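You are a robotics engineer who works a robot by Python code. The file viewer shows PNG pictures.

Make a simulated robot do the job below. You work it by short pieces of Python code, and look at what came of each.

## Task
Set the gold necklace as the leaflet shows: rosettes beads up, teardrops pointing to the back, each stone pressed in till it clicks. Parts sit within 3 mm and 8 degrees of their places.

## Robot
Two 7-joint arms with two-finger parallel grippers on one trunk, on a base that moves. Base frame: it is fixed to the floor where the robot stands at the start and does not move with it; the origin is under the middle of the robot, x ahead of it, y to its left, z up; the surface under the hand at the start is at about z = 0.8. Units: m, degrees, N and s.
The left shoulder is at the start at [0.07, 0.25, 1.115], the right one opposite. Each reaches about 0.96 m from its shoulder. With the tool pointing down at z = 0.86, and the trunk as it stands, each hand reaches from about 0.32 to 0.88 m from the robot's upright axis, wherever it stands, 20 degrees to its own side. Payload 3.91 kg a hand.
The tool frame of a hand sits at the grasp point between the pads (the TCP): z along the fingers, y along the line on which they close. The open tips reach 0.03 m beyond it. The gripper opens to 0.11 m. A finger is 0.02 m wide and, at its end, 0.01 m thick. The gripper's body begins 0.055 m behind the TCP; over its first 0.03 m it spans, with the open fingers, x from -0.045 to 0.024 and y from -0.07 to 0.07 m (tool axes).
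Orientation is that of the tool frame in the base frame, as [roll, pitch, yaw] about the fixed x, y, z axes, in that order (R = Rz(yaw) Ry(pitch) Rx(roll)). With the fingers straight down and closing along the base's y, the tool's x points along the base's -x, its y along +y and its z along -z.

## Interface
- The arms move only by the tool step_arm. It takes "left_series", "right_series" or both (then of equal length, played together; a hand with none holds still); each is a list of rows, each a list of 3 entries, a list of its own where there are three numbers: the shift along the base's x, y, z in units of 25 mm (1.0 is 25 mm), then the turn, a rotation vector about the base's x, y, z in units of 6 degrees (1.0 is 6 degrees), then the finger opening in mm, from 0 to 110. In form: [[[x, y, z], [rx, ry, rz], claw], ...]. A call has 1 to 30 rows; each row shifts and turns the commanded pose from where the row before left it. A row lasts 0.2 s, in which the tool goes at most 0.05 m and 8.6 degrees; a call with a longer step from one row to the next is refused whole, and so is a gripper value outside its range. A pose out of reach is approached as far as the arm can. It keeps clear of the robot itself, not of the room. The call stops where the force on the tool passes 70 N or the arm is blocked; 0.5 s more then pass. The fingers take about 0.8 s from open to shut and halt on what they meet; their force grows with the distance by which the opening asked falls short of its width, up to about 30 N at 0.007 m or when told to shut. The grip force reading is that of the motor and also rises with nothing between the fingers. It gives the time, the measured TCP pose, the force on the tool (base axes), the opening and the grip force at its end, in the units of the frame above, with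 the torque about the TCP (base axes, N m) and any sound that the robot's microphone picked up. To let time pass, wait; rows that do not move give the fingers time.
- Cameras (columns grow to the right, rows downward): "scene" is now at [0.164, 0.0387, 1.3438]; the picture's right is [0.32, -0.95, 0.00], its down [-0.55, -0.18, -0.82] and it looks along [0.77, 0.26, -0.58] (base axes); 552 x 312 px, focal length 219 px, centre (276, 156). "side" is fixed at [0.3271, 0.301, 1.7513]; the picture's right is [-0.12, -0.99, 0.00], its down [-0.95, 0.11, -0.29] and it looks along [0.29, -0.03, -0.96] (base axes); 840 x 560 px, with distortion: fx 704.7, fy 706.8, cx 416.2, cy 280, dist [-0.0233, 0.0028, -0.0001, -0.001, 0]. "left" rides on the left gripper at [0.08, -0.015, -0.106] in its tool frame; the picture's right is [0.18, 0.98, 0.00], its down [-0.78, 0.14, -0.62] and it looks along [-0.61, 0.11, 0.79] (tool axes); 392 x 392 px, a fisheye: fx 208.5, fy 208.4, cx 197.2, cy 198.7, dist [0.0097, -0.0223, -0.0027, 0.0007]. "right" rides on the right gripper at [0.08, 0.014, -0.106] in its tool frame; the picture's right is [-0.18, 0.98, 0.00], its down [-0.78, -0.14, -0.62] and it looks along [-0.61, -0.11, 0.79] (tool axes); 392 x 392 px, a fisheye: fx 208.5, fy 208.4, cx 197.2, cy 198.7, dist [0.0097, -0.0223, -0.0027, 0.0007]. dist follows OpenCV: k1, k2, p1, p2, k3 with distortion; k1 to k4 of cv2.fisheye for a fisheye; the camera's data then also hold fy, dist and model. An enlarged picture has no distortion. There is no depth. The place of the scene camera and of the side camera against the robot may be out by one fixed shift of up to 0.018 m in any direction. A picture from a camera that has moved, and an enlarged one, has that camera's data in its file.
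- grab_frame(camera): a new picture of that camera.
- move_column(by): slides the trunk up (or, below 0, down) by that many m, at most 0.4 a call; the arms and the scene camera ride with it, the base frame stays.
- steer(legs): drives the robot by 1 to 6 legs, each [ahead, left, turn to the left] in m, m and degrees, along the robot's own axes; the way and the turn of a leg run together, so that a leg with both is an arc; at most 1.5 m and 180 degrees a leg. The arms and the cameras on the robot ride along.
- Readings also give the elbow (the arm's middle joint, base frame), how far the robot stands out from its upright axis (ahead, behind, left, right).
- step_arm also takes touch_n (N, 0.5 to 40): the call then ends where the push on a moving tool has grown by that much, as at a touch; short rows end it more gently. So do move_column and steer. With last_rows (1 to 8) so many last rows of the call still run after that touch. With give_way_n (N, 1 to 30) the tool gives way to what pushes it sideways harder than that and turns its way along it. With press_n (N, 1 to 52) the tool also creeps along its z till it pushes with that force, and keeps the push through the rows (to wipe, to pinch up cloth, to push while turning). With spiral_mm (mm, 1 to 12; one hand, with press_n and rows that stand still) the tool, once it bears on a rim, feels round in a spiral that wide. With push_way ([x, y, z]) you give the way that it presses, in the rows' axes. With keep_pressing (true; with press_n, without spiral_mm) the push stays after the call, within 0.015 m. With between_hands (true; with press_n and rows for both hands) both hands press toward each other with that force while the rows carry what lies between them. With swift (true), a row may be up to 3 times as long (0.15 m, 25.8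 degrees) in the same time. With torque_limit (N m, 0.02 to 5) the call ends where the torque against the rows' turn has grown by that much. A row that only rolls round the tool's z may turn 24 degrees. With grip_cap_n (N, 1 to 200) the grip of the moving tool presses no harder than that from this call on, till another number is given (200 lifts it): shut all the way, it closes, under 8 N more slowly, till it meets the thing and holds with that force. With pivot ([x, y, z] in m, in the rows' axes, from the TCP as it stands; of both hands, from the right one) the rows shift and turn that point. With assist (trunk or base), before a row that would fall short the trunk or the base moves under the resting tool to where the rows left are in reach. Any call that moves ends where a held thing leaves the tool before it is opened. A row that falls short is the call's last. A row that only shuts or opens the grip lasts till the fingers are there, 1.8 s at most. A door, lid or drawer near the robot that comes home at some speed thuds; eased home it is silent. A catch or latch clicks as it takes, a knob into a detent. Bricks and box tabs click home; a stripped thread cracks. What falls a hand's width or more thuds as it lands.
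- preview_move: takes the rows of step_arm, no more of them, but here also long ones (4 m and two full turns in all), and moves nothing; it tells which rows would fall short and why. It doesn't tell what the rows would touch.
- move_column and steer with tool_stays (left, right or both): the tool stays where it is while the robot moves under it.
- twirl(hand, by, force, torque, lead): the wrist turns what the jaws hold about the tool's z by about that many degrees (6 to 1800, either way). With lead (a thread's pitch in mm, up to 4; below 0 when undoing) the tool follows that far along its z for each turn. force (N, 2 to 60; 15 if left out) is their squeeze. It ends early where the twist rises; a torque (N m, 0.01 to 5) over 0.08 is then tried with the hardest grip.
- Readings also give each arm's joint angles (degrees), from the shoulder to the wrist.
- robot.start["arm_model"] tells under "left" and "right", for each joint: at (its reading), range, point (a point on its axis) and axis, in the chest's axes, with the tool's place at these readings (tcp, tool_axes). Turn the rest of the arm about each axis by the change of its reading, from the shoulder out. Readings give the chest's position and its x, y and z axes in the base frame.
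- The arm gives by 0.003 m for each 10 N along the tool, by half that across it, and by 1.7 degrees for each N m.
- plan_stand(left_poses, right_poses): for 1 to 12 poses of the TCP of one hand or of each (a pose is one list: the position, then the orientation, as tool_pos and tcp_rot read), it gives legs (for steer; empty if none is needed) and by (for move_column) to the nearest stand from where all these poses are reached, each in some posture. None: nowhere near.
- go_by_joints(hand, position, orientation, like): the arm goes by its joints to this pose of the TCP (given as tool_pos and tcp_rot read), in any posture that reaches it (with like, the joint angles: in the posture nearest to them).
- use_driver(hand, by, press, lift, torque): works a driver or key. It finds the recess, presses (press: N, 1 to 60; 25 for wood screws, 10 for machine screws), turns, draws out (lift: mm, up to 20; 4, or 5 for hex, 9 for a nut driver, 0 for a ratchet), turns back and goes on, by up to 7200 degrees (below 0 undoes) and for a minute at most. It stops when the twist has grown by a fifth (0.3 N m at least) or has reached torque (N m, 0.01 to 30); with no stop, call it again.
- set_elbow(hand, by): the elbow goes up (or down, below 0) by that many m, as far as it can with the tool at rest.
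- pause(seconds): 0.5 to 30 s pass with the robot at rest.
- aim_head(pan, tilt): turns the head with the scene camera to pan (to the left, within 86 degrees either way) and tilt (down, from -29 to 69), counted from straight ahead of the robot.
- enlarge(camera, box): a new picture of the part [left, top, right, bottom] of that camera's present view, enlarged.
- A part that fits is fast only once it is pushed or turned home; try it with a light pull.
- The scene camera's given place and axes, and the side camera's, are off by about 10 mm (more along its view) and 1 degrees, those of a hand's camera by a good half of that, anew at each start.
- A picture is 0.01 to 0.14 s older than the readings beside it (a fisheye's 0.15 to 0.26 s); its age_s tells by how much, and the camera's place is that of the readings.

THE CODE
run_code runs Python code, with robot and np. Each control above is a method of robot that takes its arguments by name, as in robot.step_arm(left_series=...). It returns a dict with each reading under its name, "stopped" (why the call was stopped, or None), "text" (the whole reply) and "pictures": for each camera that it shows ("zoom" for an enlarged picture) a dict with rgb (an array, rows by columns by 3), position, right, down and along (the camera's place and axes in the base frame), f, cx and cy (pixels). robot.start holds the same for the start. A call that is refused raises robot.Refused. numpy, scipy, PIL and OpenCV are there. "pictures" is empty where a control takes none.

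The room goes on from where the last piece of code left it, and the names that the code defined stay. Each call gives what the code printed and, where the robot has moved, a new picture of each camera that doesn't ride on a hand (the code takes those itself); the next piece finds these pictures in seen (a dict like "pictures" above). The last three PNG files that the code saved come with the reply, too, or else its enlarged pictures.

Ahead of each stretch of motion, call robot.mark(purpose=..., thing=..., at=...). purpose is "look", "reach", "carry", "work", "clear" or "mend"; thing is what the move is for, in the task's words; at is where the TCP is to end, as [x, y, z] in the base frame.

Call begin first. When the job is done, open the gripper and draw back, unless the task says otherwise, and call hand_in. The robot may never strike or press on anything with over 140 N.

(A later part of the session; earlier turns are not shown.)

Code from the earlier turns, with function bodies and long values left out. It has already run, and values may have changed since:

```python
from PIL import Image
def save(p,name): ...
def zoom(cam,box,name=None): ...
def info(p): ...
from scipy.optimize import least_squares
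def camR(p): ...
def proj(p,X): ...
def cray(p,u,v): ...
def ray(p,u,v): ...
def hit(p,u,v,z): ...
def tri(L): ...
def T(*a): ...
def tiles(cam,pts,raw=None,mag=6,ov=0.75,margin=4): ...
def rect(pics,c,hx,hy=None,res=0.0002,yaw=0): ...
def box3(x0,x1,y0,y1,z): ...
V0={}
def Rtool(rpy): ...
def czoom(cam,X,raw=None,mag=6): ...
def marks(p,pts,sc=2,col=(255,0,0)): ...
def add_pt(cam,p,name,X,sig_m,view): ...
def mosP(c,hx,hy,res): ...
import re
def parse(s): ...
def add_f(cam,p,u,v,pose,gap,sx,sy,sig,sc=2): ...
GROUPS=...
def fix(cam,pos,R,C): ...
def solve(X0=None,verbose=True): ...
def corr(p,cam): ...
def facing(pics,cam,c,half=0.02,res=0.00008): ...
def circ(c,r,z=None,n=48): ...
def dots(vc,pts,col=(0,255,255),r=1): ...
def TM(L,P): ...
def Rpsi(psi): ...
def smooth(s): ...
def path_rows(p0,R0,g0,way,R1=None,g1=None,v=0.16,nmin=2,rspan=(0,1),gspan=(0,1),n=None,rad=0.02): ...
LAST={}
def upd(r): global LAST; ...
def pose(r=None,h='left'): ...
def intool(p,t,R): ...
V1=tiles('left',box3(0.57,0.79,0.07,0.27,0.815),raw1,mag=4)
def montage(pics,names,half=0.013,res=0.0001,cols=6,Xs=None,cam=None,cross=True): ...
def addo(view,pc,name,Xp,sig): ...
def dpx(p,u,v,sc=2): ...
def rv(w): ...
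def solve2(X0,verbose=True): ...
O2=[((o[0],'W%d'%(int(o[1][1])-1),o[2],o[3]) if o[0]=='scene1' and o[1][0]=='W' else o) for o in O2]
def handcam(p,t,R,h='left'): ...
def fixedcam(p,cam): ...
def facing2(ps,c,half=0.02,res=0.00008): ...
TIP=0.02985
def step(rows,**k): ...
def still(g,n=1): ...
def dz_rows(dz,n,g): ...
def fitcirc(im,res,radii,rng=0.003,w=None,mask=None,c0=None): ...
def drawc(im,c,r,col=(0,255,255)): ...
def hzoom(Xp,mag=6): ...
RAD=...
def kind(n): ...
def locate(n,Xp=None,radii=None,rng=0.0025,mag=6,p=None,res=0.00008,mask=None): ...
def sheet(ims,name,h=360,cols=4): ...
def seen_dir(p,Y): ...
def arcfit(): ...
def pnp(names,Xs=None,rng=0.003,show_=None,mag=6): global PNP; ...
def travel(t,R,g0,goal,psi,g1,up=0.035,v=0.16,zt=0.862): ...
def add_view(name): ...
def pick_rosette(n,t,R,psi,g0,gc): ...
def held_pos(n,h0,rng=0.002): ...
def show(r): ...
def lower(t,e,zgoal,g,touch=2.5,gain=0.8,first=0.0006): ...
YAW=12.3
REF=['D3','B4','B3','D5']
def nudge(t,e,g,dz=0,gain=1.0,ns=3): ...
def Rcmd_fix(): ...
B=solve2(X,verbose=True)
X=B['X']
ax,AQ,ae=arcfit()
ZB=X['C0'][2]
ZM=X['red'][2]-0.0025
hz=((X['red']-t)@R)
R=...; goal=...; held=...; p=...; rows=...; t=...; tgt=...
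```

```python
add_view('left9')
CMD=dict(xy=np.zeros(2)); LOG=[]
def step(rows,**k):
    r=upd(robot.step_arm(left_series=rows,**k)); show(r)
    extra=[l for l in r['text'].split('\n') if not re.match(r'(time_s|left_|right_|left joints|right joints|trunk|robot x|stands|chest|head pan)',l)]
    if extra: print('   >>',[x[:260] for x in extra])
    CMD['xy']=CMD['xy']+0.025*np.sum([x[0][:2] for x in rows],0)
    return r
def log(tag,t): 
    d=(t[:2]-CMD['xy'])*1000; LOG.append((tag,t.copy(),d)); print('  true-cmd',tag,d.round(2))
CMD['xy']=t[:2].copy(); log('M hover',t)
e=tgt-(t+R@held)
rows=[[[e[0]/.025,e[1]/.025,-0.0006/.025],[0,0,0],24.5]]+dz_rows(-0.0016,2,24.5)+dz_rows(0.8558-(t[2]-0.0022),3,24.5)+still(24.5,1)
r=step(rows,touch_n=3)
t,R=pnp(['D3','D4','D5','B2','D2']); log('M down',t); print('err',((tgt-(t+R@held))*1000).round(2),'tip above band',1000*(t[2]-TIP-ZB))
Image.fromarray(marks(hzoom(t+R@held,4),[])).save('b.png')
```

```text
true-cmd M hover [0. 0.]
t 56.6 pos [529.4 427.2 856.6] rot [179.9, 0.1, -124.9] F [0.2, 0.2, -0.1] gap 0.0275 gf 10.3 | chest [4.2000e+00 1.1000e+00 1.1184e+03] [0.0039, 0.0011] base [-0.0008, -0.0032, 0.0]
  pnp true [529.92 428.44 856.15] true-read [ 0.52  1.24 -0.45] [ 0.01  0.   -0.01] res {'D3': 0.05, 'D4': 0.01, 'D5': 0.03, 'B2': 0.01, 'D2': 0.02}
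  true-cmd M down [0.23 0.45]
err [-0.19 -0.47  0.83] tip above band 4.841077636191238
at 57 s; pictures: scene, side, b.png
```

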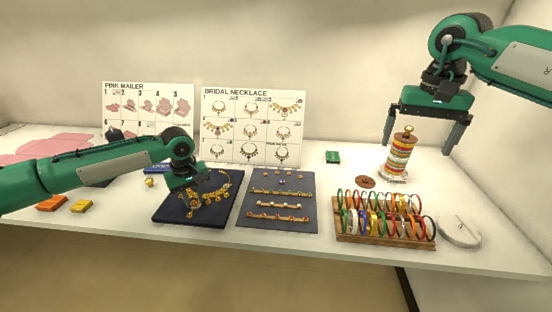

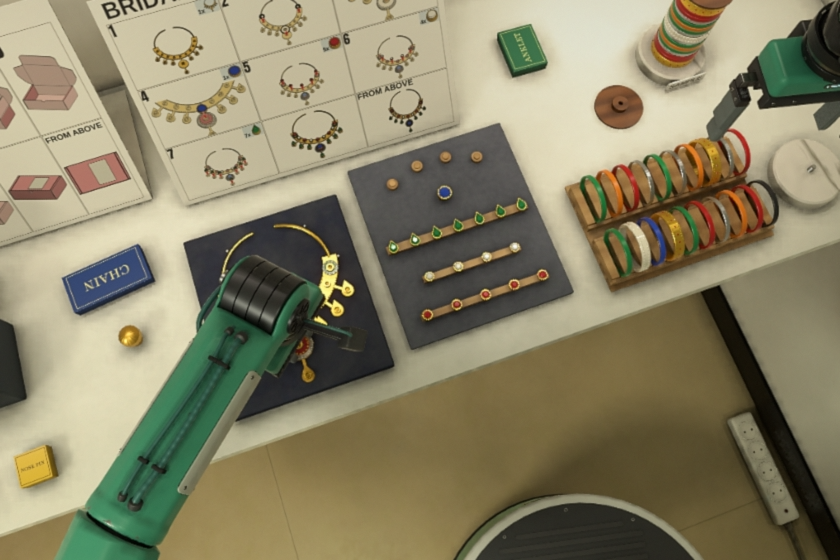

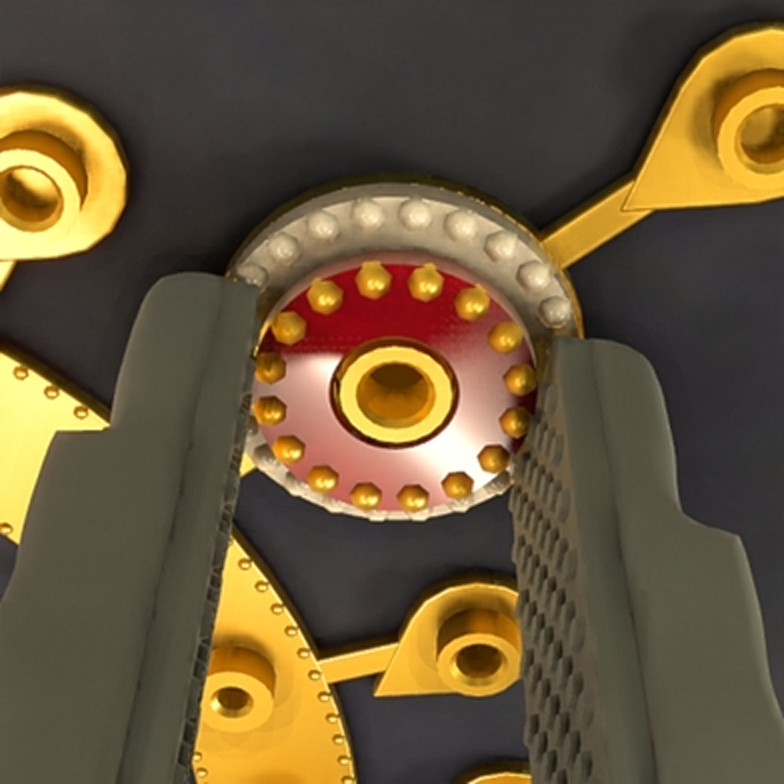

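```python
CMD['psi']=55.0; BIAS={'tray':np.zeros(2),'neck':np.zeros(2)}
def go(t,g0,goal,psi,g1,where,v=0.13,ns=3,zt=0.862,lift=None):
    p0=np.r_[CMD['xy'],t[2]]; gl=np.r_[goal[:2]-BIAS[where],goal[2]]
    rows=travel(p0,Rpsi(CMD['psi']),g0,gl,psi,g1,v=v,zt=zt)+still(g1,ns); CMD['psi']=psi
    return step(rows)
robot.mark(purpose='clear',thing='red rosette',at=t.tolist())
r=step(still(33,1))
TE=0.0307  # TCP to the tips as they touch
goal=np.r_[X['sapph'][:2],X['sapph'][2]+TE+0.002]
robot.mark(purpose='reach',thing='sapphire',at=(goal-[0,0,.0068]).tolist())
r=go(t,33,goal,YAW,27,'tray'); print(goal*1000)
t,R=pnp(['sapph','Q1','Q2','Q0']); log('sapph hover',t)
p=hzoom(t+R@[0,0,TIP+.003],3); Image.fromarray(marks(p,[])).save('b.png'); sheet(PNP['ims'],'c.png',h=200,cols=6)
save(czoom('scene',X['M'],fixedcam(seen['scene'],'scene')),'a.png')
```

```text
t 57.7 pos [529.2 427.  856.8] rot [-179.9, 0.2, -124.9] F [1.2, -0.4, 0.1] gap 0.0333 gf 0.0 | chest [4.2000e+00 1.0000e+00 1.1184e+03] [0.0039, 0.0011] base [-0.0008, -0.0032, 0.0]
t 61.1 pos [726.5 202.5 851.8] rot [180.0, 0.1, -167.5] F [0.0, 0.5, 0.1] gap 0.0268 gf 0.1 | chest [4.8000e+00 5.0000e-01 1.1182e+03] [0.0048, 0.0002] base [-0.0008, -0.0032, 0.0]
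[725.03042831 205.33180215 852.5448071 ]
  pnp true [726.12 203.03 852.  ] true-read [-0.38  0.53  0.2 ] [ 0.    0.03 -0.07] res {'sapph': 0.06, 'Q1': 0.05, 'Q2': 0.08, 'Q0': 0.08}
  true-cmd sapph hover [ 1.09 -2.3 ]
at 61 s; pictures: scene, side, b.png, c.png, a.png
```

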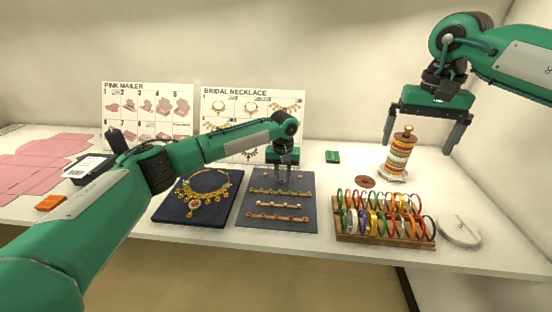

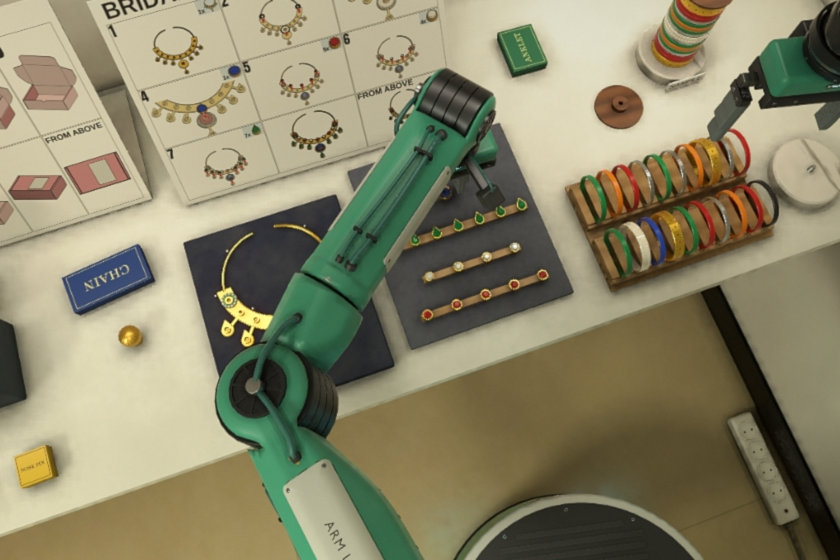

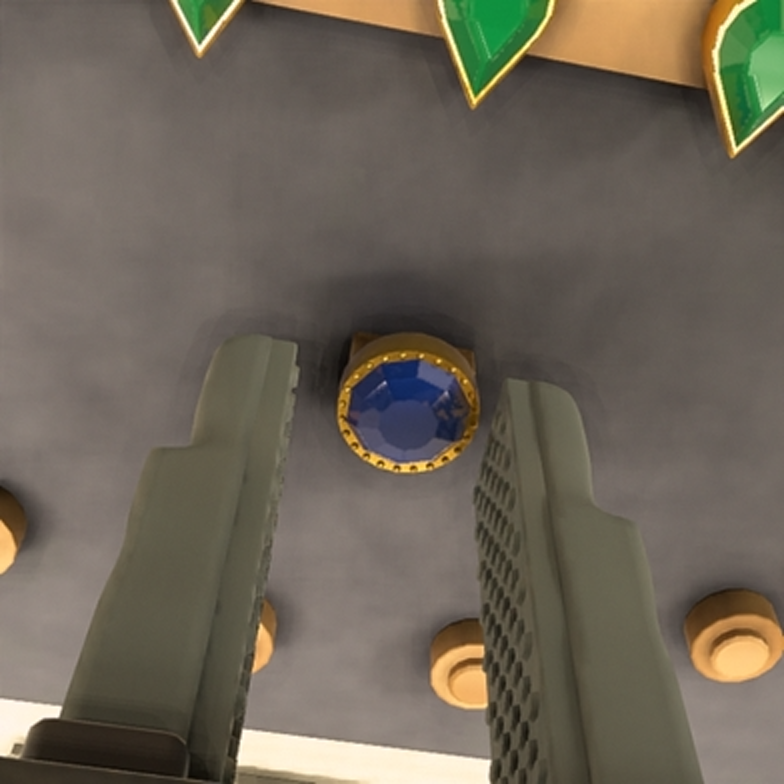

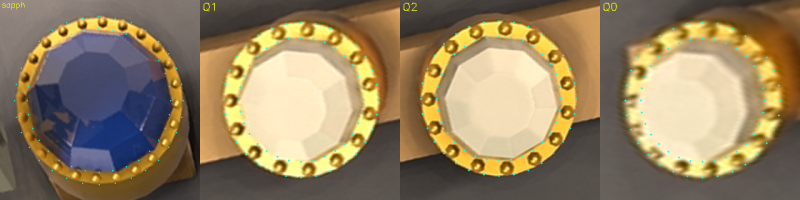

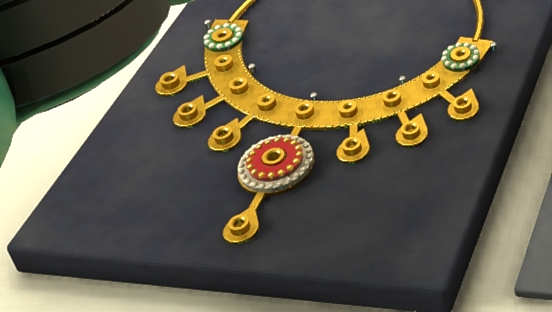

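```python
add_view('left10')
def descend(t,goal,g,gain=0.85,ns=2):
    e=goal-t
    rows=[[[gain*e[0]*f/.025,gain*e[1]*f/.025,e[2]*h/.025],[0,0,0],g] for f,h in((0.7,0.15),(0.3,0.45),(0,0.4))]+still(g,ns)
    return step(rows)
DEPTH=0.0047
r=descend(t,np.r_[X['sapph'][:2],X['sapph'][2]-DEPTH+TE],27)
t,R=pnp(['sapph','Q1','Q2','Q0']); log('sapph down',t); hz=(X['sapph']-t)@R; print('in tool',(hz*1000).round(2))
p=hzoom(t+R@[0,0,TIP-.003],6); Image.fromarray(marks(p,[])).save('b.png')
```

```text
t 62.2 pos [724.4 206.  845.2] rot [180.0, 0.1, -167.4] F [0.8, 0.2, 0.0] gap 0.0268 gf 0.1 | chest [4.8000e+00 5.0000e-01 1.1182e+03] [0.0048, 0.0002] base [-0.0008, -0.0032, 0.0]
  pnp true [724.48 206.15 845.67] true-read [0.08 0.15 0.47] [ 0.    0.04 -0.12] res {'sapph': 0.07, 'Q1': 0.06, 'Q2': 0.12, 'Q0': 0.1}
  true-cmd sapph down [ 0.38 -1.13]
in tool [-0.33 -0.92 25.82]
at 62 s; pictures: scene, side, b.png
```

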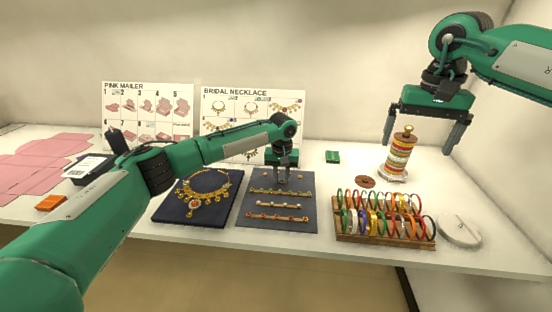

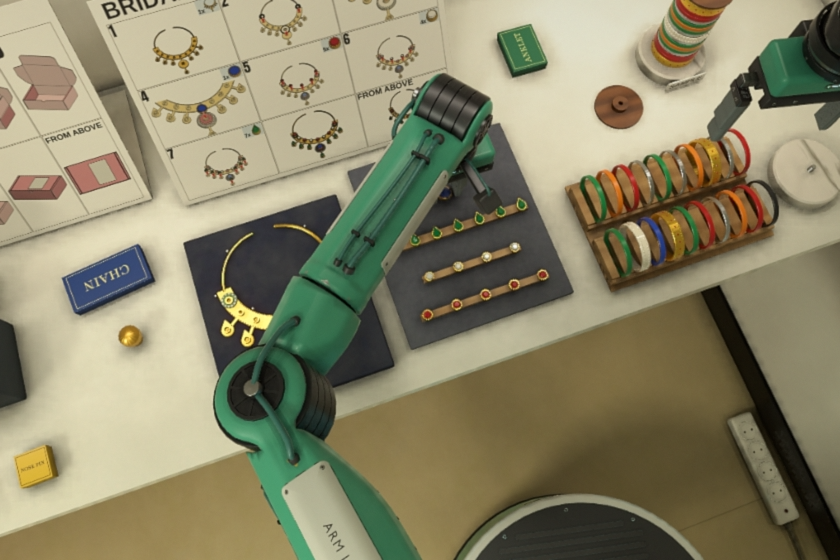

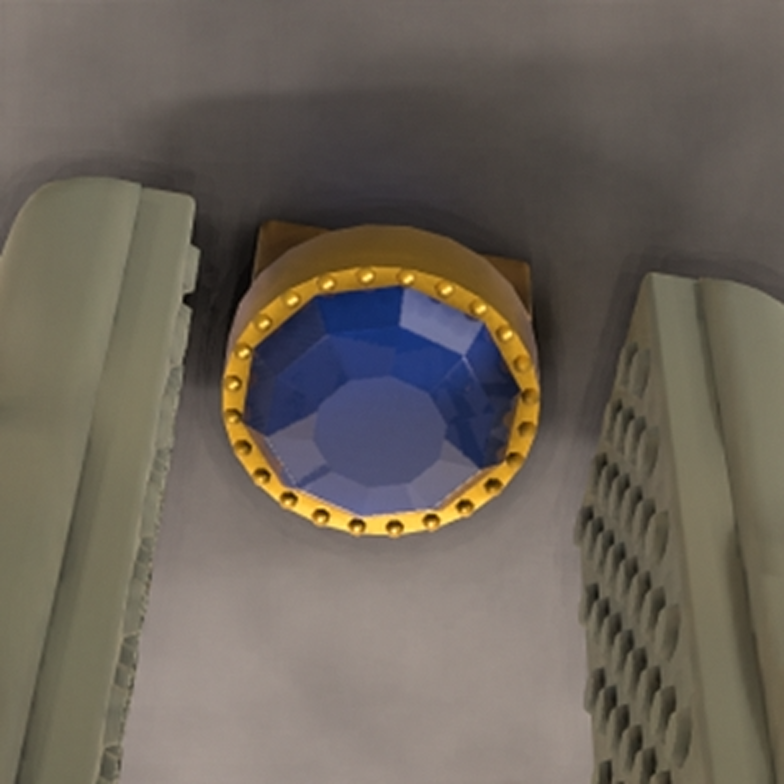

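```python
def grip(R,hz,g):
    d=R@[0,0.7*hz[1],0]
    if abs(hz[1])<0.0004: return step(still(g,1))
    return step([[[d[0]/.025,d[1]/.025,0],[0,0,0],float(LAST['left_finger_gap']*1000)]]+still(g,1))
GC=12.0
r=grip(R,hz,GC)
if 0.016<r['left_finger_gap']<0.021 and r['left_finger_force']>20:
    held=np.array([hz[0],0,hz[2]]); psi=YAW; tgt=X['M']
    goal=np.r_[tgt[:2]-(Rpsi(psi)@held)[:2],tgt[2]+held[2]+0.006+0.009]
    robot.mark(purpose='carry',thing='sapphire',at=(goal-[0,0,.009]).tolist())
    r=go(t,GC,goal,psi,GC,'neck'); print(goal*1000)
    t,R=pnp(['D3','B4','D1','D5','D2','D4']); log('M hover',t)
    held,im,p=held_pos('sapph',held); print('err',((tgt-(t+R@held))*1000).round(2))
    sheet([im,marks(hzoom(t+R@held,4),[])],'b.png',h=600); sheet(PNP['ims'],'c.png',h=200,cols=6)
    sc=fixedcam(robot.grab_frame(camera='scene')['pictures']['scene'],'scene')
    p=fixedcam(czoom('scene',tgt+[0,0,.008],sc),'scene'); Image.fromarray(facing2([p],tgt+[0,0,.008],0.025,0.00007)['rgb']).save('a.png')
```

```text
t 62.9 pos [725.3 205.8 844.8] rot [180.0, 0.0, -167.4] F [1.1, 0.0, -0.3] gap 0.0186 gf 20.9 | chest [4.8000e+00 5.0000e-01 1.1182e+03] [0.0048, 0.0002] base [-0.0008, -0.0032, 0.0]
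t 66.4 pos [527.8 425.6 869.3] rot [180.0, 0.1, -167.5] F [-0.6, 0.0, 0.2] gap 0.0181 gf 30.5 | chest [4.2000e+00 1.0000e-01 1.1153e+03] [0.004, 0.0011] base [-0.0008, -0.0032, 0.0]
[528.55998374 427.0856378  869.34222237]
  pnp true [528.35 427.07 869.44] true-read [0.55 1.47 0.14] [-0.    0.   -0.05] res {'D3': 0.09, 'B4': 0.07, 'D1': 0.02, 'D5': 0.02, 'D2': 0.02, 'D4': 0.01}
  true-cmd M hover [-0.21 -0.02]
  held [-1.04 -0.15 25.82] 3.8
err [-5.60e-01  1.00e-02 -1.51e+01]
at 66 s; pictures: scene, side, b.png, c.png, a.png
```

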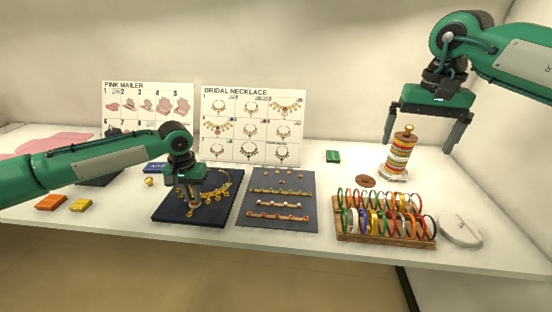

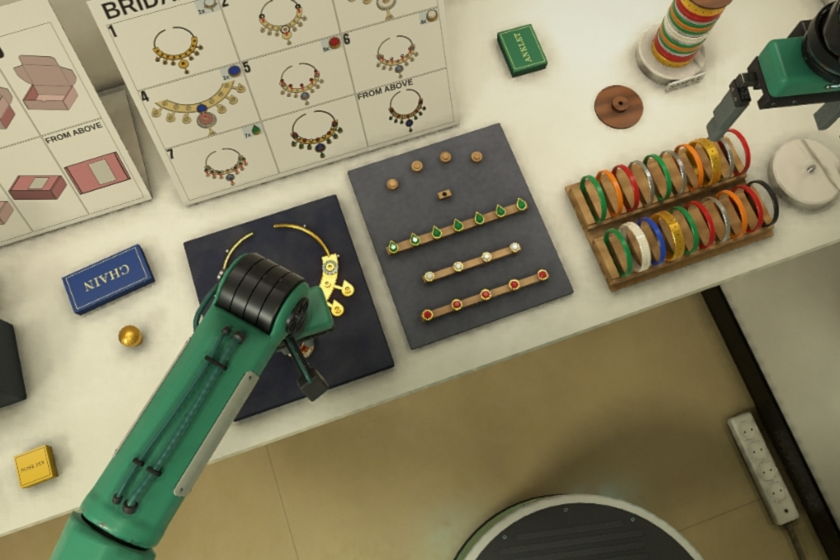

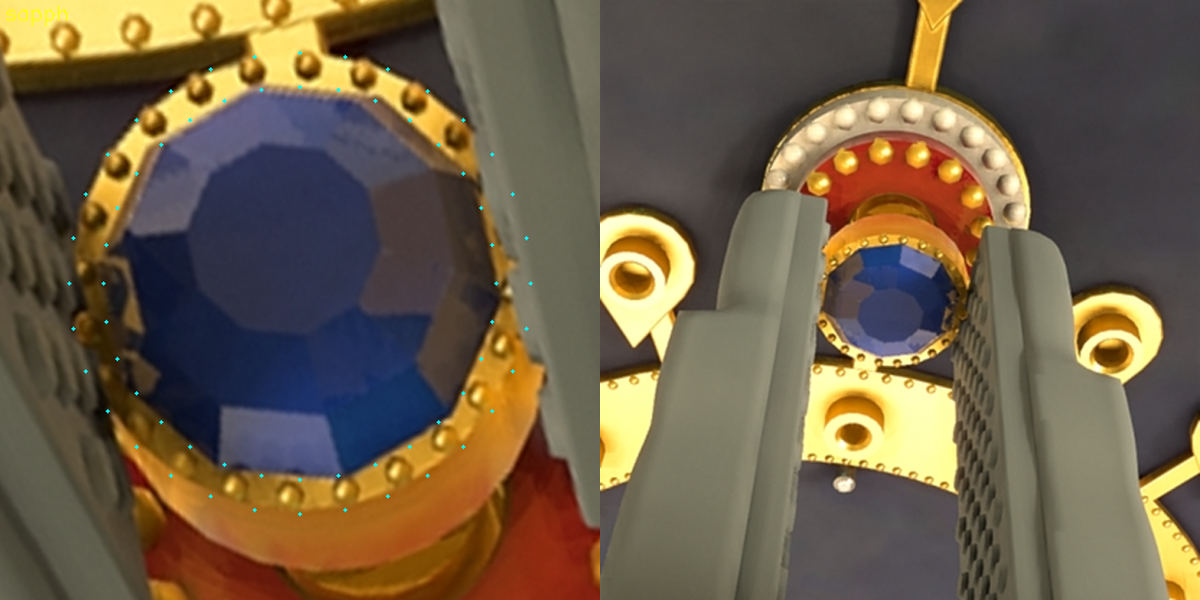

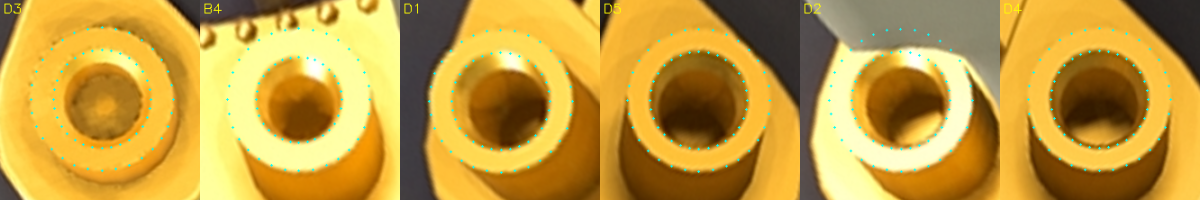

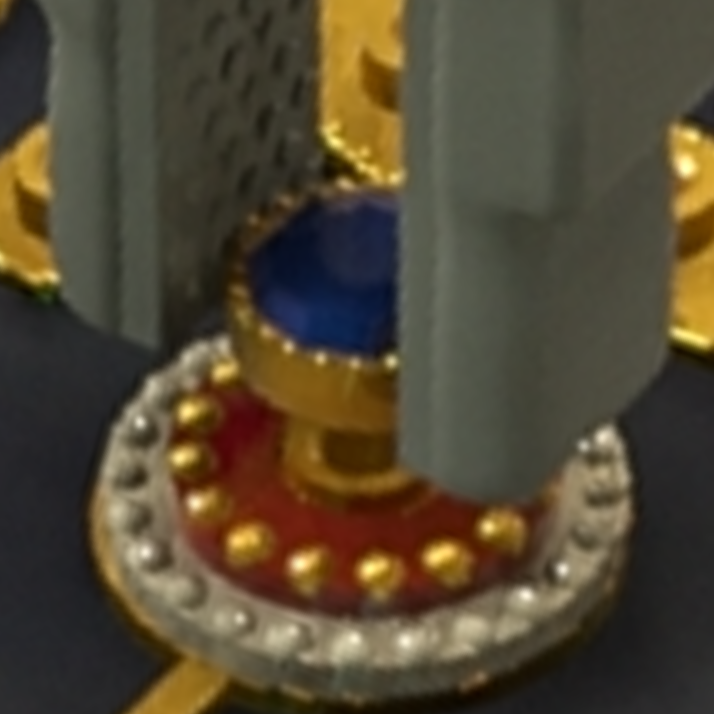

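```python
add_view('left11'); RAD['sapph']=[.0099,.0085]
e=tgt-(t+R@held); e[0]+=0.0002
rows=[[[e[0]/.025,e[1]/.025,-0.0015/.025],[0,0,0],GC]]+dz_rows(-0.0035,2,GC)+dz_rows(-0.0052,6,GC)
robot.mark(purpose='work',thing='sapphire',at=(t-[0,0,.009]).tolist())
r=step(rows,touch_n=4)
t,R=pnp(['D3','B4','D1','D5','D2','D4']); log('M touch',t)
h2,im,p=held_pos('sapph',held); print('err',((tgt-(t+R@h2))*1000).round(2))
sheet([im,marks(hzoom(t+R@held,4),[])],'b.png',h=600)
p=fixedcam(czoom('scene',tgt+[0,0,.008],sc),'scene'); Image.fromarray(facing2([p],tgt+[0,0,.008],0.025,0.00007)['rgb']).save('a.png')
```

```text
t 68.8 pos [529.2 427.  862.5] rot [-179.9, 0.0, -167.5] F [-1.2, 0.3, -2.2] gap 0.0181 gf 29.8 | chest [4.2000e+00 3.0000e-01 1.1153e+03] [0.0039, 0.0012] base [-0.0008, -0.0032, 0.0]
   >> ['heard: snap', "stopped in row 9 (left hand): the force on the tool changed by as much as was asked; the commanded pose now lies on the row's line, as far along as the tool got"]
  pnp true [527.65 427.07 860.93] true-read [-1.55  0.07 -1.57] [ 0.02 -0.02 -0.33] res {'D3': 0.13, 'B4': 0.06, 'D1': 0.14, 'D5': 0.04, 'D2': 0.15, 'D4': 0.12}
  true-cmd M touch [-0.55 -0.02]
  held [-1.09 -0.19 25.82] 4.0
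err [ 0.1   0.07 -6.59]
at 69 s; pictures: scene, side, b.png, a.png
```

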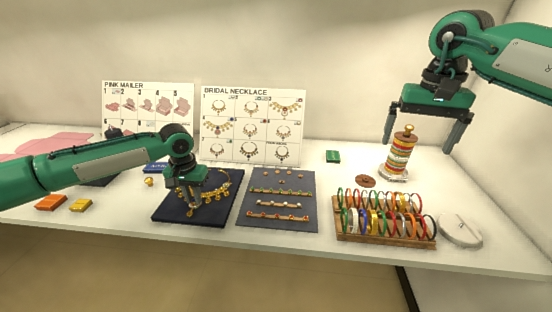

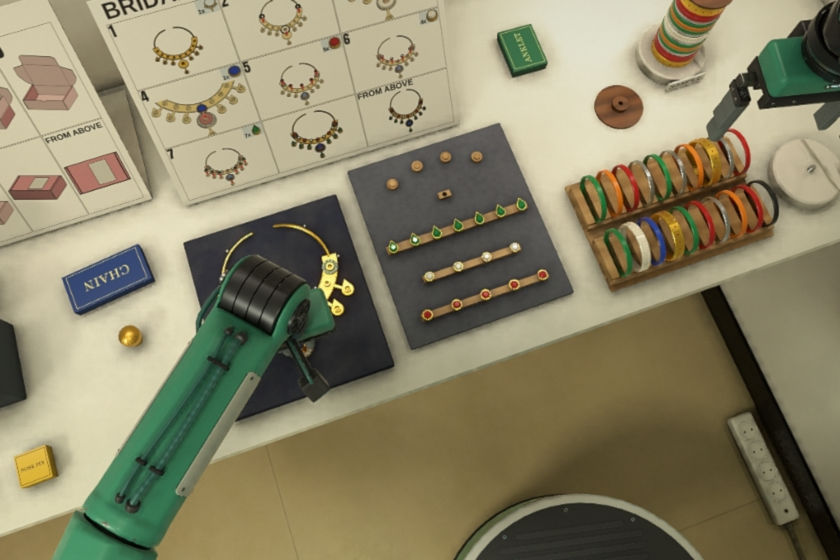

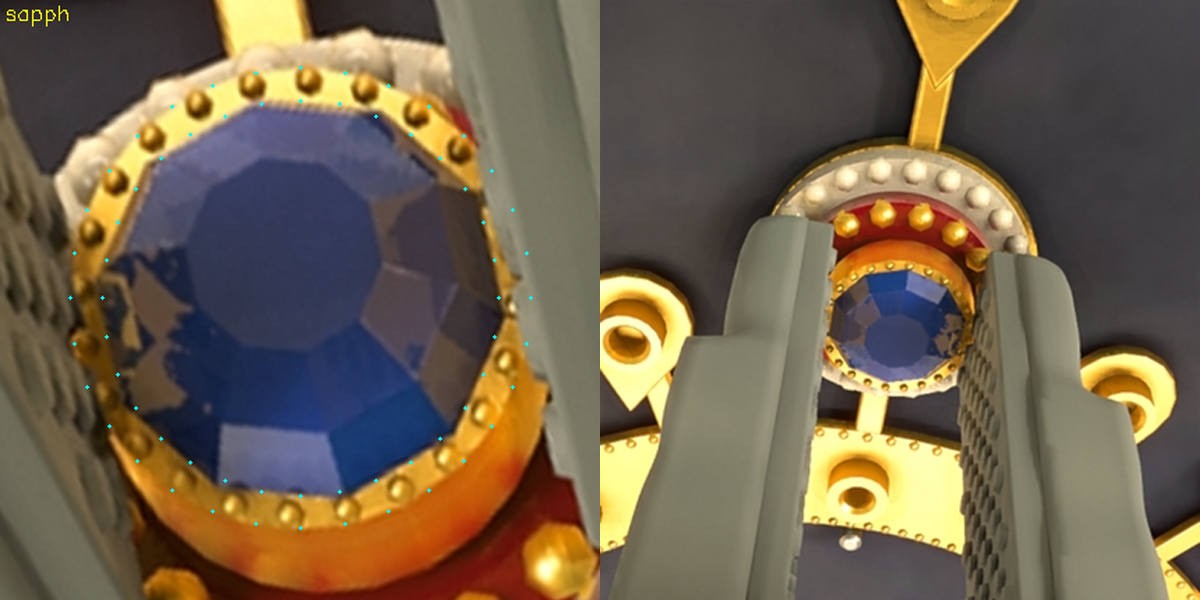

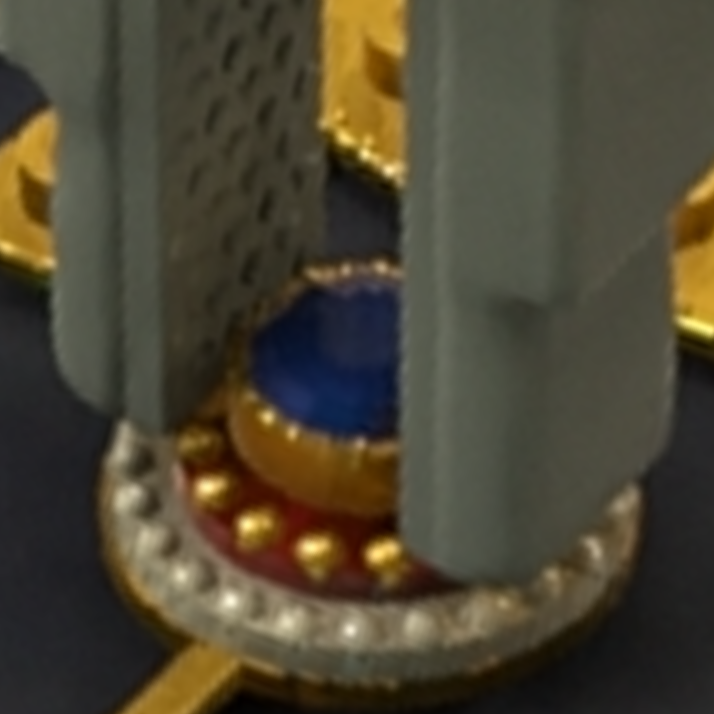

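```python
t0=t.copy()
r=step(dz_rows(-0.0028,3,GC)+still(GC,2))
t,R=pnp(['D3','B4','D1','D5','D2','D4']); h2,im,p=held_pos('sapph',held); print('err',((tgt-(t+R@h2))*1000).round(2),'moved',(t-t0)*1000)
r=step(dz_rows(0.0032,2,GC)+still(GC,3))
t,R=pnp(['D3','B4','D1','D5','D2','D4']); h2,im,p=held_pos('sapph',held); print('err',((tgt-(t+R@h2))*1000).round(2),'moved',(t-t0)*1000)
sheet([im,marks(hzoom(t+R@held,4),[])],'b.png',h=600)
```

```text
t 69.8 pos [527.7 426.1 861.1] rot [-179.9, 0.1, -167.5] F [-1.0, -1.4, 0.4] gap 0.0181 gf 29.7 | chest [   4.     0.  1115.4] [0.0037, 0.001] base [-0.0008, -0.0032, 0.0]
  pnp true [527.66 427.09 860.56] true-read [-0.04  0.99 -0.54] [ 0.04  0.01 -0.3 ] res {'D3': 0.07, 'B4': 0.04, 'D1': 0.07, 'D5': 0.04, 'D2': 0.04, 'D4': 0.02}
  held [-1.08 -0.2  25.82] 3.99
err [ 0.07  0.05 -6.22] moved [ 0.01601939  0.01442073 -0.37006863]
t 70.9 pos [528.4 426.5 863.3] rot [-179.9, 0.1, -167.5] F [0.3, -0.8, -1.9] gap 0.0181 gf 29.8 | chest [4.2000e+00 2.0000e-01 1.1153e+03] [0.004, 0.0012] base [-0.0008, -0.0032, 0.0]
  pnp true [527.5  427.06 861.14] true-read [-0.9   0.56 -2.16] [ 0.05 -0.01 -0.31] res {'D3': 0.15, 'B4': 0.11, 'D1': 0.14, 'D5': 0.08, 'D2': 0.27, 'D4': 0.05}
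  held [-1.1  -0.15 25.82] 3.98
err [ 0.21  0.02 -6.8 ] moved [-0.14762206 -0.01325393  0.20166664]
at 71 s; pictures: scene, side, b.png
```

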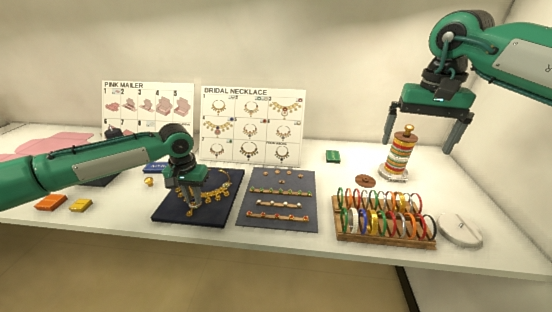

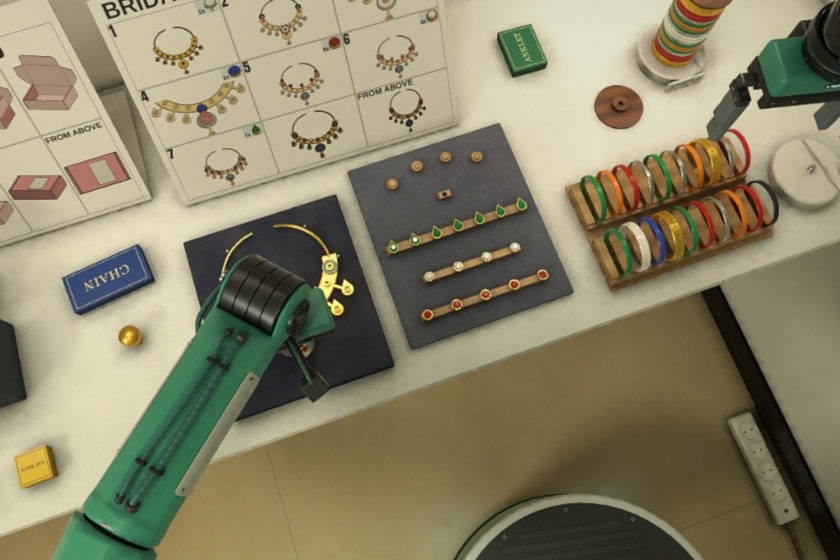

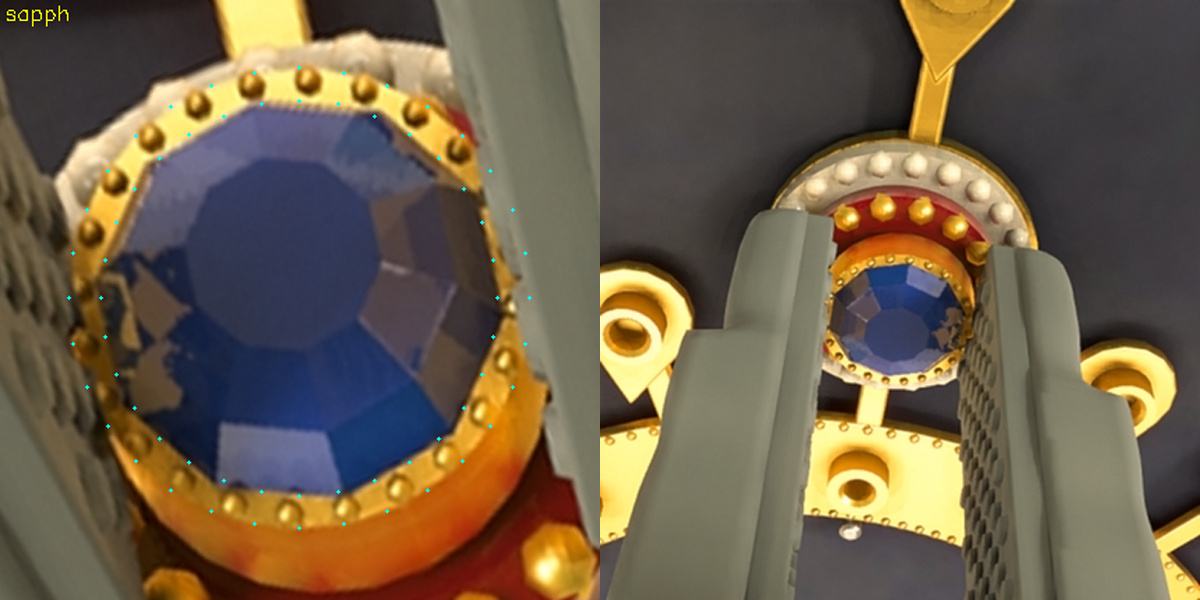

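```python
r=step(dz_rows(-0.0038,2,GC)+still(GC,2))
t,R=pnp(['D3','B4','D1','D5','D2','D4'])
robot.mark(purpose='clear',thing='sapphire',at=t.tolist())
r=step(still(25,1)+still(25,1))
t,R=pnp(['D3','B4','D1','D5','D2','D4']); log('M open',t)
sheet([marks(hzoom(t+R@held,3),[])],'b.png',h=700)
```

```text
t 71.8 pos [528.7 425.5 859.7] rot [180.0, 0.1, -167.4] F [-2.5, 0.4, 3.3] gap 0.0181 gf 30.0 | chest [   3.7    2.  1115.9] [0.0035, 0.001] base [-0.0008, -0.0032, 0.0]
  pnp true [527.79 426.86 860.46] true-read [-0.91  1.36  0.76] [ 0.02  0.01 -0.45] res {'D3': 0.09, 'B4': 0.06, 'D1': 0.05, 'D5': 0.0, 'D2': 0.06, 'D4': 0.03}
t 72.6 pos [528.9 425.  859.2] rot [-179.9, 0.0, -167.5] F [-0.4, -0.2, 0.2] gap 0.0252 gf 0.0 | chest [   4.1    2.  1115.8] [0.0038, 0.0011] base [-0.0008, -0.0032, 0.0]
  pnp true [528.34 426.46 859.08] true-read [-0.56  1.46 -0.12] [ 0.06  0.   -0.38] res {'D3': 0.09, 'B4': 0.01, 'D1': 0.04, 'D5': 0.05, 'D2': 1.08, 'D4': 0.04}
  true-cmd M open [ 0.14 -0.63]
at 73 s; pictures: scene, side, b.png
```

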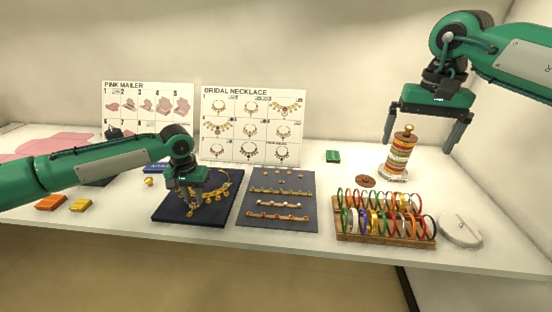

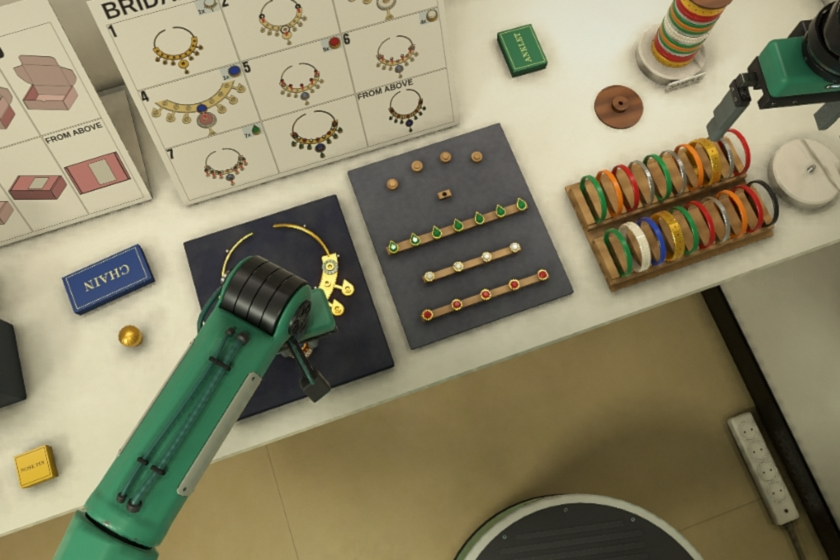

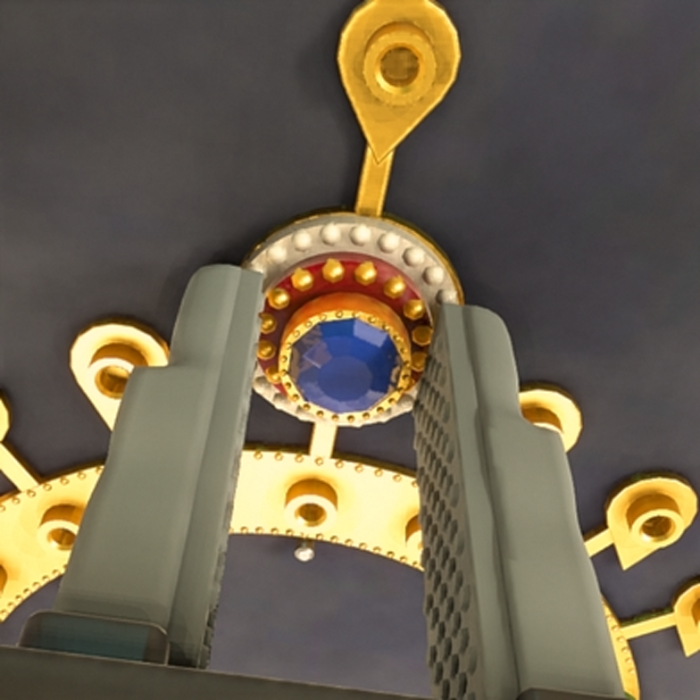

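```python
def withcam(ps,view):
    o,Rc=B['cams'][view]; out=[]
    for p in ps:
        q=dict(p); q['position']=o; q['right'],q['down'],q['along']=Rc; out.append(q)
    return out
TY=np.degrees(np.arctan2(*( (X['E6']-X['E0'])[[0,1]]*[1,-1]))); print('tray yaw',TY)
uT=np.array([np.cos(np.radians(TY)),np.sin(np.radians(TY)),0])
def tear_mask(yaw):
    d=np.array([-np.sin(np.radians(yaw)),-np.cos(np.radians(yaw))])  # tip direction in the top view
    return lambda a: np.cos(a)*d[0]+np.sin(a)*d[1]<0.42
RAD['F']=[.0066,.0057]; ims=[]
for view,ps in(('side0',V0['side']),('right0',V0['right']),('left1',V1)):
    ps=withcam(ps,view)
    for i in range(7):
        c=X['E%d'%i]-0.0125*uT; im,P=rect(ps,c,0.015,res=0.00008); cc,s=fitcirc(im,0.00008,RAD['F'],0.002,mask=tear_mask(TY)); im=im.copy()
        for r_ in RAD['F']: drawc(im,cc,r_/0.00008)
        ims.append(im); d=X['E%d'%i]-P(*cc); print(view,i,(1000*np.array([d@uT,np.cross(uT,d)[2]])).round(2),round(s,2))
sheet(ims,'a.png',h=220,cols=7)
```

```text
tray yaw 12.617364917239614
side0 0 [12.2  -0.14] 6.78
side0 1 [12.17 -0.19] 6.86
side0 2 [12.31 -0.02] 6.8
side0 3 [ 1.229e+01 -1.000e-02] 6.83
side0 4 [1.219e+01 1.000e-02] 7.04
side0 5 [12.23 -0.12] 7.18
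side0 6 [12.16 -0.05] 6.79
right0 0 [12.38 -0.18] 4.78
right0 1 [12.23 -0.21] 5.01
right0 2 [12.38 -0.1 ] 5.1
right0 3 [12.27 -0.21] 5.9
right0 4 [12.24 -0.08] 5.99
right0 5 [12.41 -0.12] 6.31
right0 6 [12.2  -0.14] 6.35
left1 0 [12.82  0.59] 3.39
left1 1 [12.82  0.32] 3.59
left1 2 [12.41  0.49] 3.87
left1 3 [12.73 -0.07] 4.2
left1 4 [12.56 -0.1 ] 5.8
left1 5 [12.52 -0.27] 6.02
left1 6 [12.4  -0.18] 6.65
at 73 s; pictures: a.png
```

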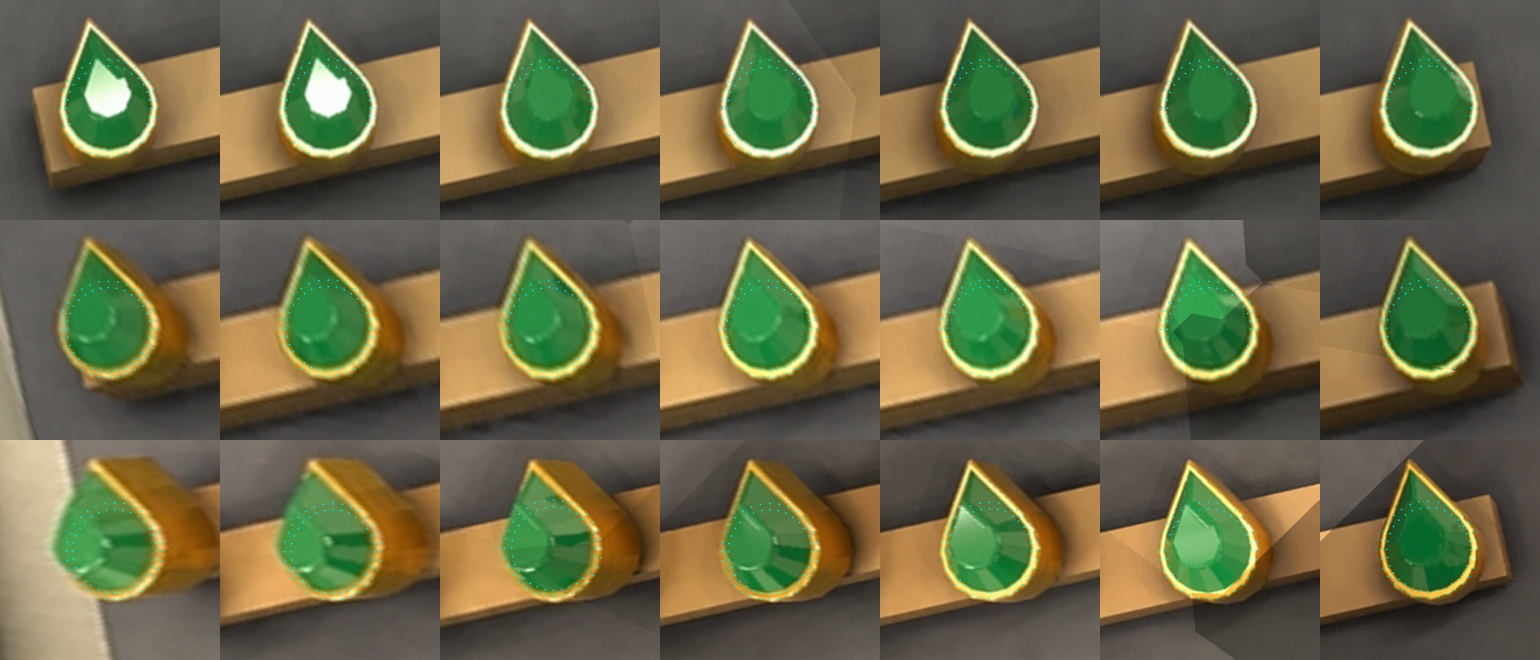

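```python
for view,ps,idx_ in(('side0',V0['side'],range(7)),('right0',V0['right'],range(7)),('left1',V1,range(4,7))):
    ps=withcam(ps,view)
    for i in idx_:
        c=X['E%d'%i]-0.0123*uT; im,P=rect(ps,c,0.012,res=0.00008); cc,s=fitcirc(im,0.00008,RAD['F'],0.001,mask=tear_mask(TY))
        d,D=seen_dir(ps[0],P(*cc)); O2.append((view,'F%d'%i,d,0.0002/D)); X['F%d'%i]=c
GROUPS.append(['F%d'%i for i in range(7)])
B=solve2(X,verbose=False); X=B['X']; ax,AQ,ae=arcfit()
for i in range(9): X['B%d'%i]=np.r_[AQ[i],X['B%d'%i][2]]
ZB=X['C0'][2]
print({n:(X[n]*1000).round(1).tolist() for n in('M','B4','D3','sapph','R0','Q0','F0','F6','W0')})
RAD['W']=[.0048]
HS=0.0062
FEAT={'tray':{n:(X[n],RAD[n[0]],None if n[0]!='F' else tear_mask(TY)) for n in X if re.fullmatch(r'[RQF]\d',n)},
      'neck':{n:(X[n],RAD[kind(n)],None) for n in X if re.fullmatch(r'[BD]\d',n)}}
FEAT['neck']['M']=(X['M']+[0,0,HS],RAD['sapph'],None)
def visible(Xp,r,t,R,gap,heldr=0):
    m=B['M']['left']; o=m[0]; pts=(circ(Xp,r,n=12)-t)@R
    c=m[1]@(pts.mean(0)-o)
    if np.degrees(np.arctan2(np.hypot(c[0],c[1]),c[2]))>44: return 0
    s=np.linspace(0.2,1,120)[:,None,None]; Q=o+s*(pts-o); x,y,z=Q[...,0],np.abs(Q[...,1]),Q[...,2]
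    th=np.where(z>0.008,0.0105,0.016)
    occ=((np.abs(x)<0.0105)&(y>gap/2)&(y<gap/2+th)&(z<0.030)&(z>-0.06))|((x<0.025)&(x>-0.046)&(y<0.075)&(z<-0.054)&(z>-0.1))
    if heldr: occ|=(np.hypot(x,y)<heldr)&(z>0.022)&(z<0.032)
    return 1-occ.any(0).mean()
def pnp2(where,heldr=0,skip=(),nmax=6,rng=0.003,must=()):
    t,R=pose(); m=B['M']['left']; gap=LAST['left_finger_gap']; F=FEAT[where]
    cand=[n for n in F if n not in skip and (n in must or visible(F[n][0],F[n][1][0],t,R,gap,heldr)>0.85)]
    cand.sort(key=lambda n:np.linalg.norm(F[n][0]-(t+R@[0.02,0,0.03]))); cand=cand[:nmax]
    pics={}; first=[]; obs=[]; ims=[]
    for n in cand:
        try: p=hzoom(F[n][0])
        except robot.Refused: continue
        Y,s,im,p=locate(n,F[n][0],F[n][1],p=p,rng=rng,res=0.0001,mask=F[n][2]); pics[n]=p; first.append(Y-F[n][0])
    off=np.median(first,0)
    for n,p in pics.items():
        Y,s,im,p=locate(n,F[n][0]+off,F[n][1],p=p,rng=0.0012,res=0.00007,mask=F[n][2]); ims.append(im); d,D=seen_dir(p,Y); obs.append((n,d,D,s))
    def mod(x):
        tt=t+x[:3]; RR=rv(x[3:])@R; return tt,RR,tt+RR@m[0],m[1]@RR.T
    def res(x,parts=False):
        tt,RR,o,Rc=mod(x); e=[]
        for n,d,D,s in obs:
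            v=Rc@(F[n][0]-o); e.append(v-np.linalg.norm(v)*d)
        if parts: return np.linalg.norm(e,axis=1)
        return np.r_[np.ravel(e)/0.0001,x[:3]/0.0012,x[3:]/[0.0012,0.0012,0.008 if where=='neck' else 0.0015]]
    s=least_squares(res,np.r_[-off,0,0,0],loss='soft_l1',x_scale=0.001); tt,RR,_,_=mod(s.x); e=res(s.x,True)
    print('  pnp',(tt*1000).round(2),'true-read',(s.x[:3]*1000).round(1),np.degrees(s.x[3:]).round(2),{o[0]:round(1000*float(k),2) for o,k in zip(obs,e)})
    global PNP; PNP=dict(obs=obs,ims=ims,read=(t,R),err=e,pics=pics)
    return tt,RR
CMD['p']=np.r_[CMD['xy'],0.8591]
def step(rows,**k):
    r=upd(robot.step_arm(left_series=rows,**k))
    print('t',r['time_s'],'pos',(np.array(r['left_tool_pos'])*1000).round(1),'rot',r['left_tcp_rot'],'F',r['left_force'],'gap',r['left_finger_gap'],'gf',r['left_finger_force'])
    extra=[l for l in r['text'].split('\n') if not re.match(r'(time_s|left_|right_|left joints|right joints|trunk|robot x|stands|chest|head pan)',l)]
    if extra: print('   >>',[x[:260] for x in extra])
    CMD['p']=CMD['p']+0.025*np.sum([x[0] for x in rows],0); CMD['g']=rows[-1][2]
    return r
CMD['g']=25
def log(tag,t):
    d=(t-CMD['p']); LOG.append((tag,t.copy(),d*1000)); print('  true-cmd',tag,(d*1000).round(2)); return d
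BIAS={'tray':np.array([0.0002,-0.0012,0]),'neck':np.array([-0.0002,0,0])}
def go(goal,psi,g1,where,v=0.13,ns=2,zt=0.862,last=0.004,pre=[]):
    p0=CMD['p']+(0.025*np.sum([x[0] for x in pre],0) if pre else 0); g0=pre[-1][2] if pre else CMD['g']; gl=goal-BIAS[where]
    rows=pre+travel(p0,Rpsi(CMD['psi']),g0,gl+[0,0,last],psi,g1,v=v,zt=zt)+dz_rows(-last*0.6,1,g1)+dz_rows(-last*0.4,1,g1)+still(g1,ns); CMD['psi']=psi
    return step(rows)
WIDTH={'R':14.0,'Q':13.0,'F':13.2}; NAME={'R':'ruby','Q':'pearl','F':'teardrop'}
def reach(n,psi):
    goal=X[n]+[0,0,TE-DEPTH]
    robot.mark(purpose='reach',thing=NAME[n[0]],at=goal.tolist())
    r=go(goal,psi,WIDTH[n[0]]+8,'tray')
    t,R=pnp2('tray',must=(n,)); d=log(n,t); BIAS['tray']=0.4*BIAS['tray']+0.6*d
    hz=(X[n]-t)@R; print('  in tool',(hz*1000).round(2)); return t,R,hz
t,R,hz=reach('R0',YAW)
sheet([marks(hzoom(t+R@[0,0,TIP-.003],5),[])],'b.png',h=500); sheet(PNP['ims'],'c.png',h=200,cols=6)
```

```text
{'M': [528.8, 427.0, 828.6], 'B4': [565.9, 435.1, 825.7], 'D3': [487.7, 418.0, 825.9], 'sapph': [725.0, 205.3, 819.9], 'R0': [550.4, 252.3, 820.3], 'Q0': [603.9, 242.7, 820.1], 'F0': [650.3, 287.1, 820.0], 'F6': [692.4, 99.6, 820.0], 'W0': [749.9, 277.6, 815.5]}
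t 75.3 pos [549.7 252.3 846.8] rot [179.7, 0.2, -167.8] F [0.3, 0.3, -0.3] gap 0.0225 gf 0.1
  pnp [549.55 252.23 847.81] true-read [-0.1 -0.1  1. ] [-0.07  0.01 -0.02] {'R0': 0.05, 'R1': 0.1, 'R2': 0.12, 'Q1': 0.06, 'Q2': 0.09, 'R3': 0.13}
  true-cmd R0 [-0.68 -1.27  1.47]
  in tool [-0.79 -0.23 27.48]
at 75 s; pictures: scene, side, b.png, c.png
```

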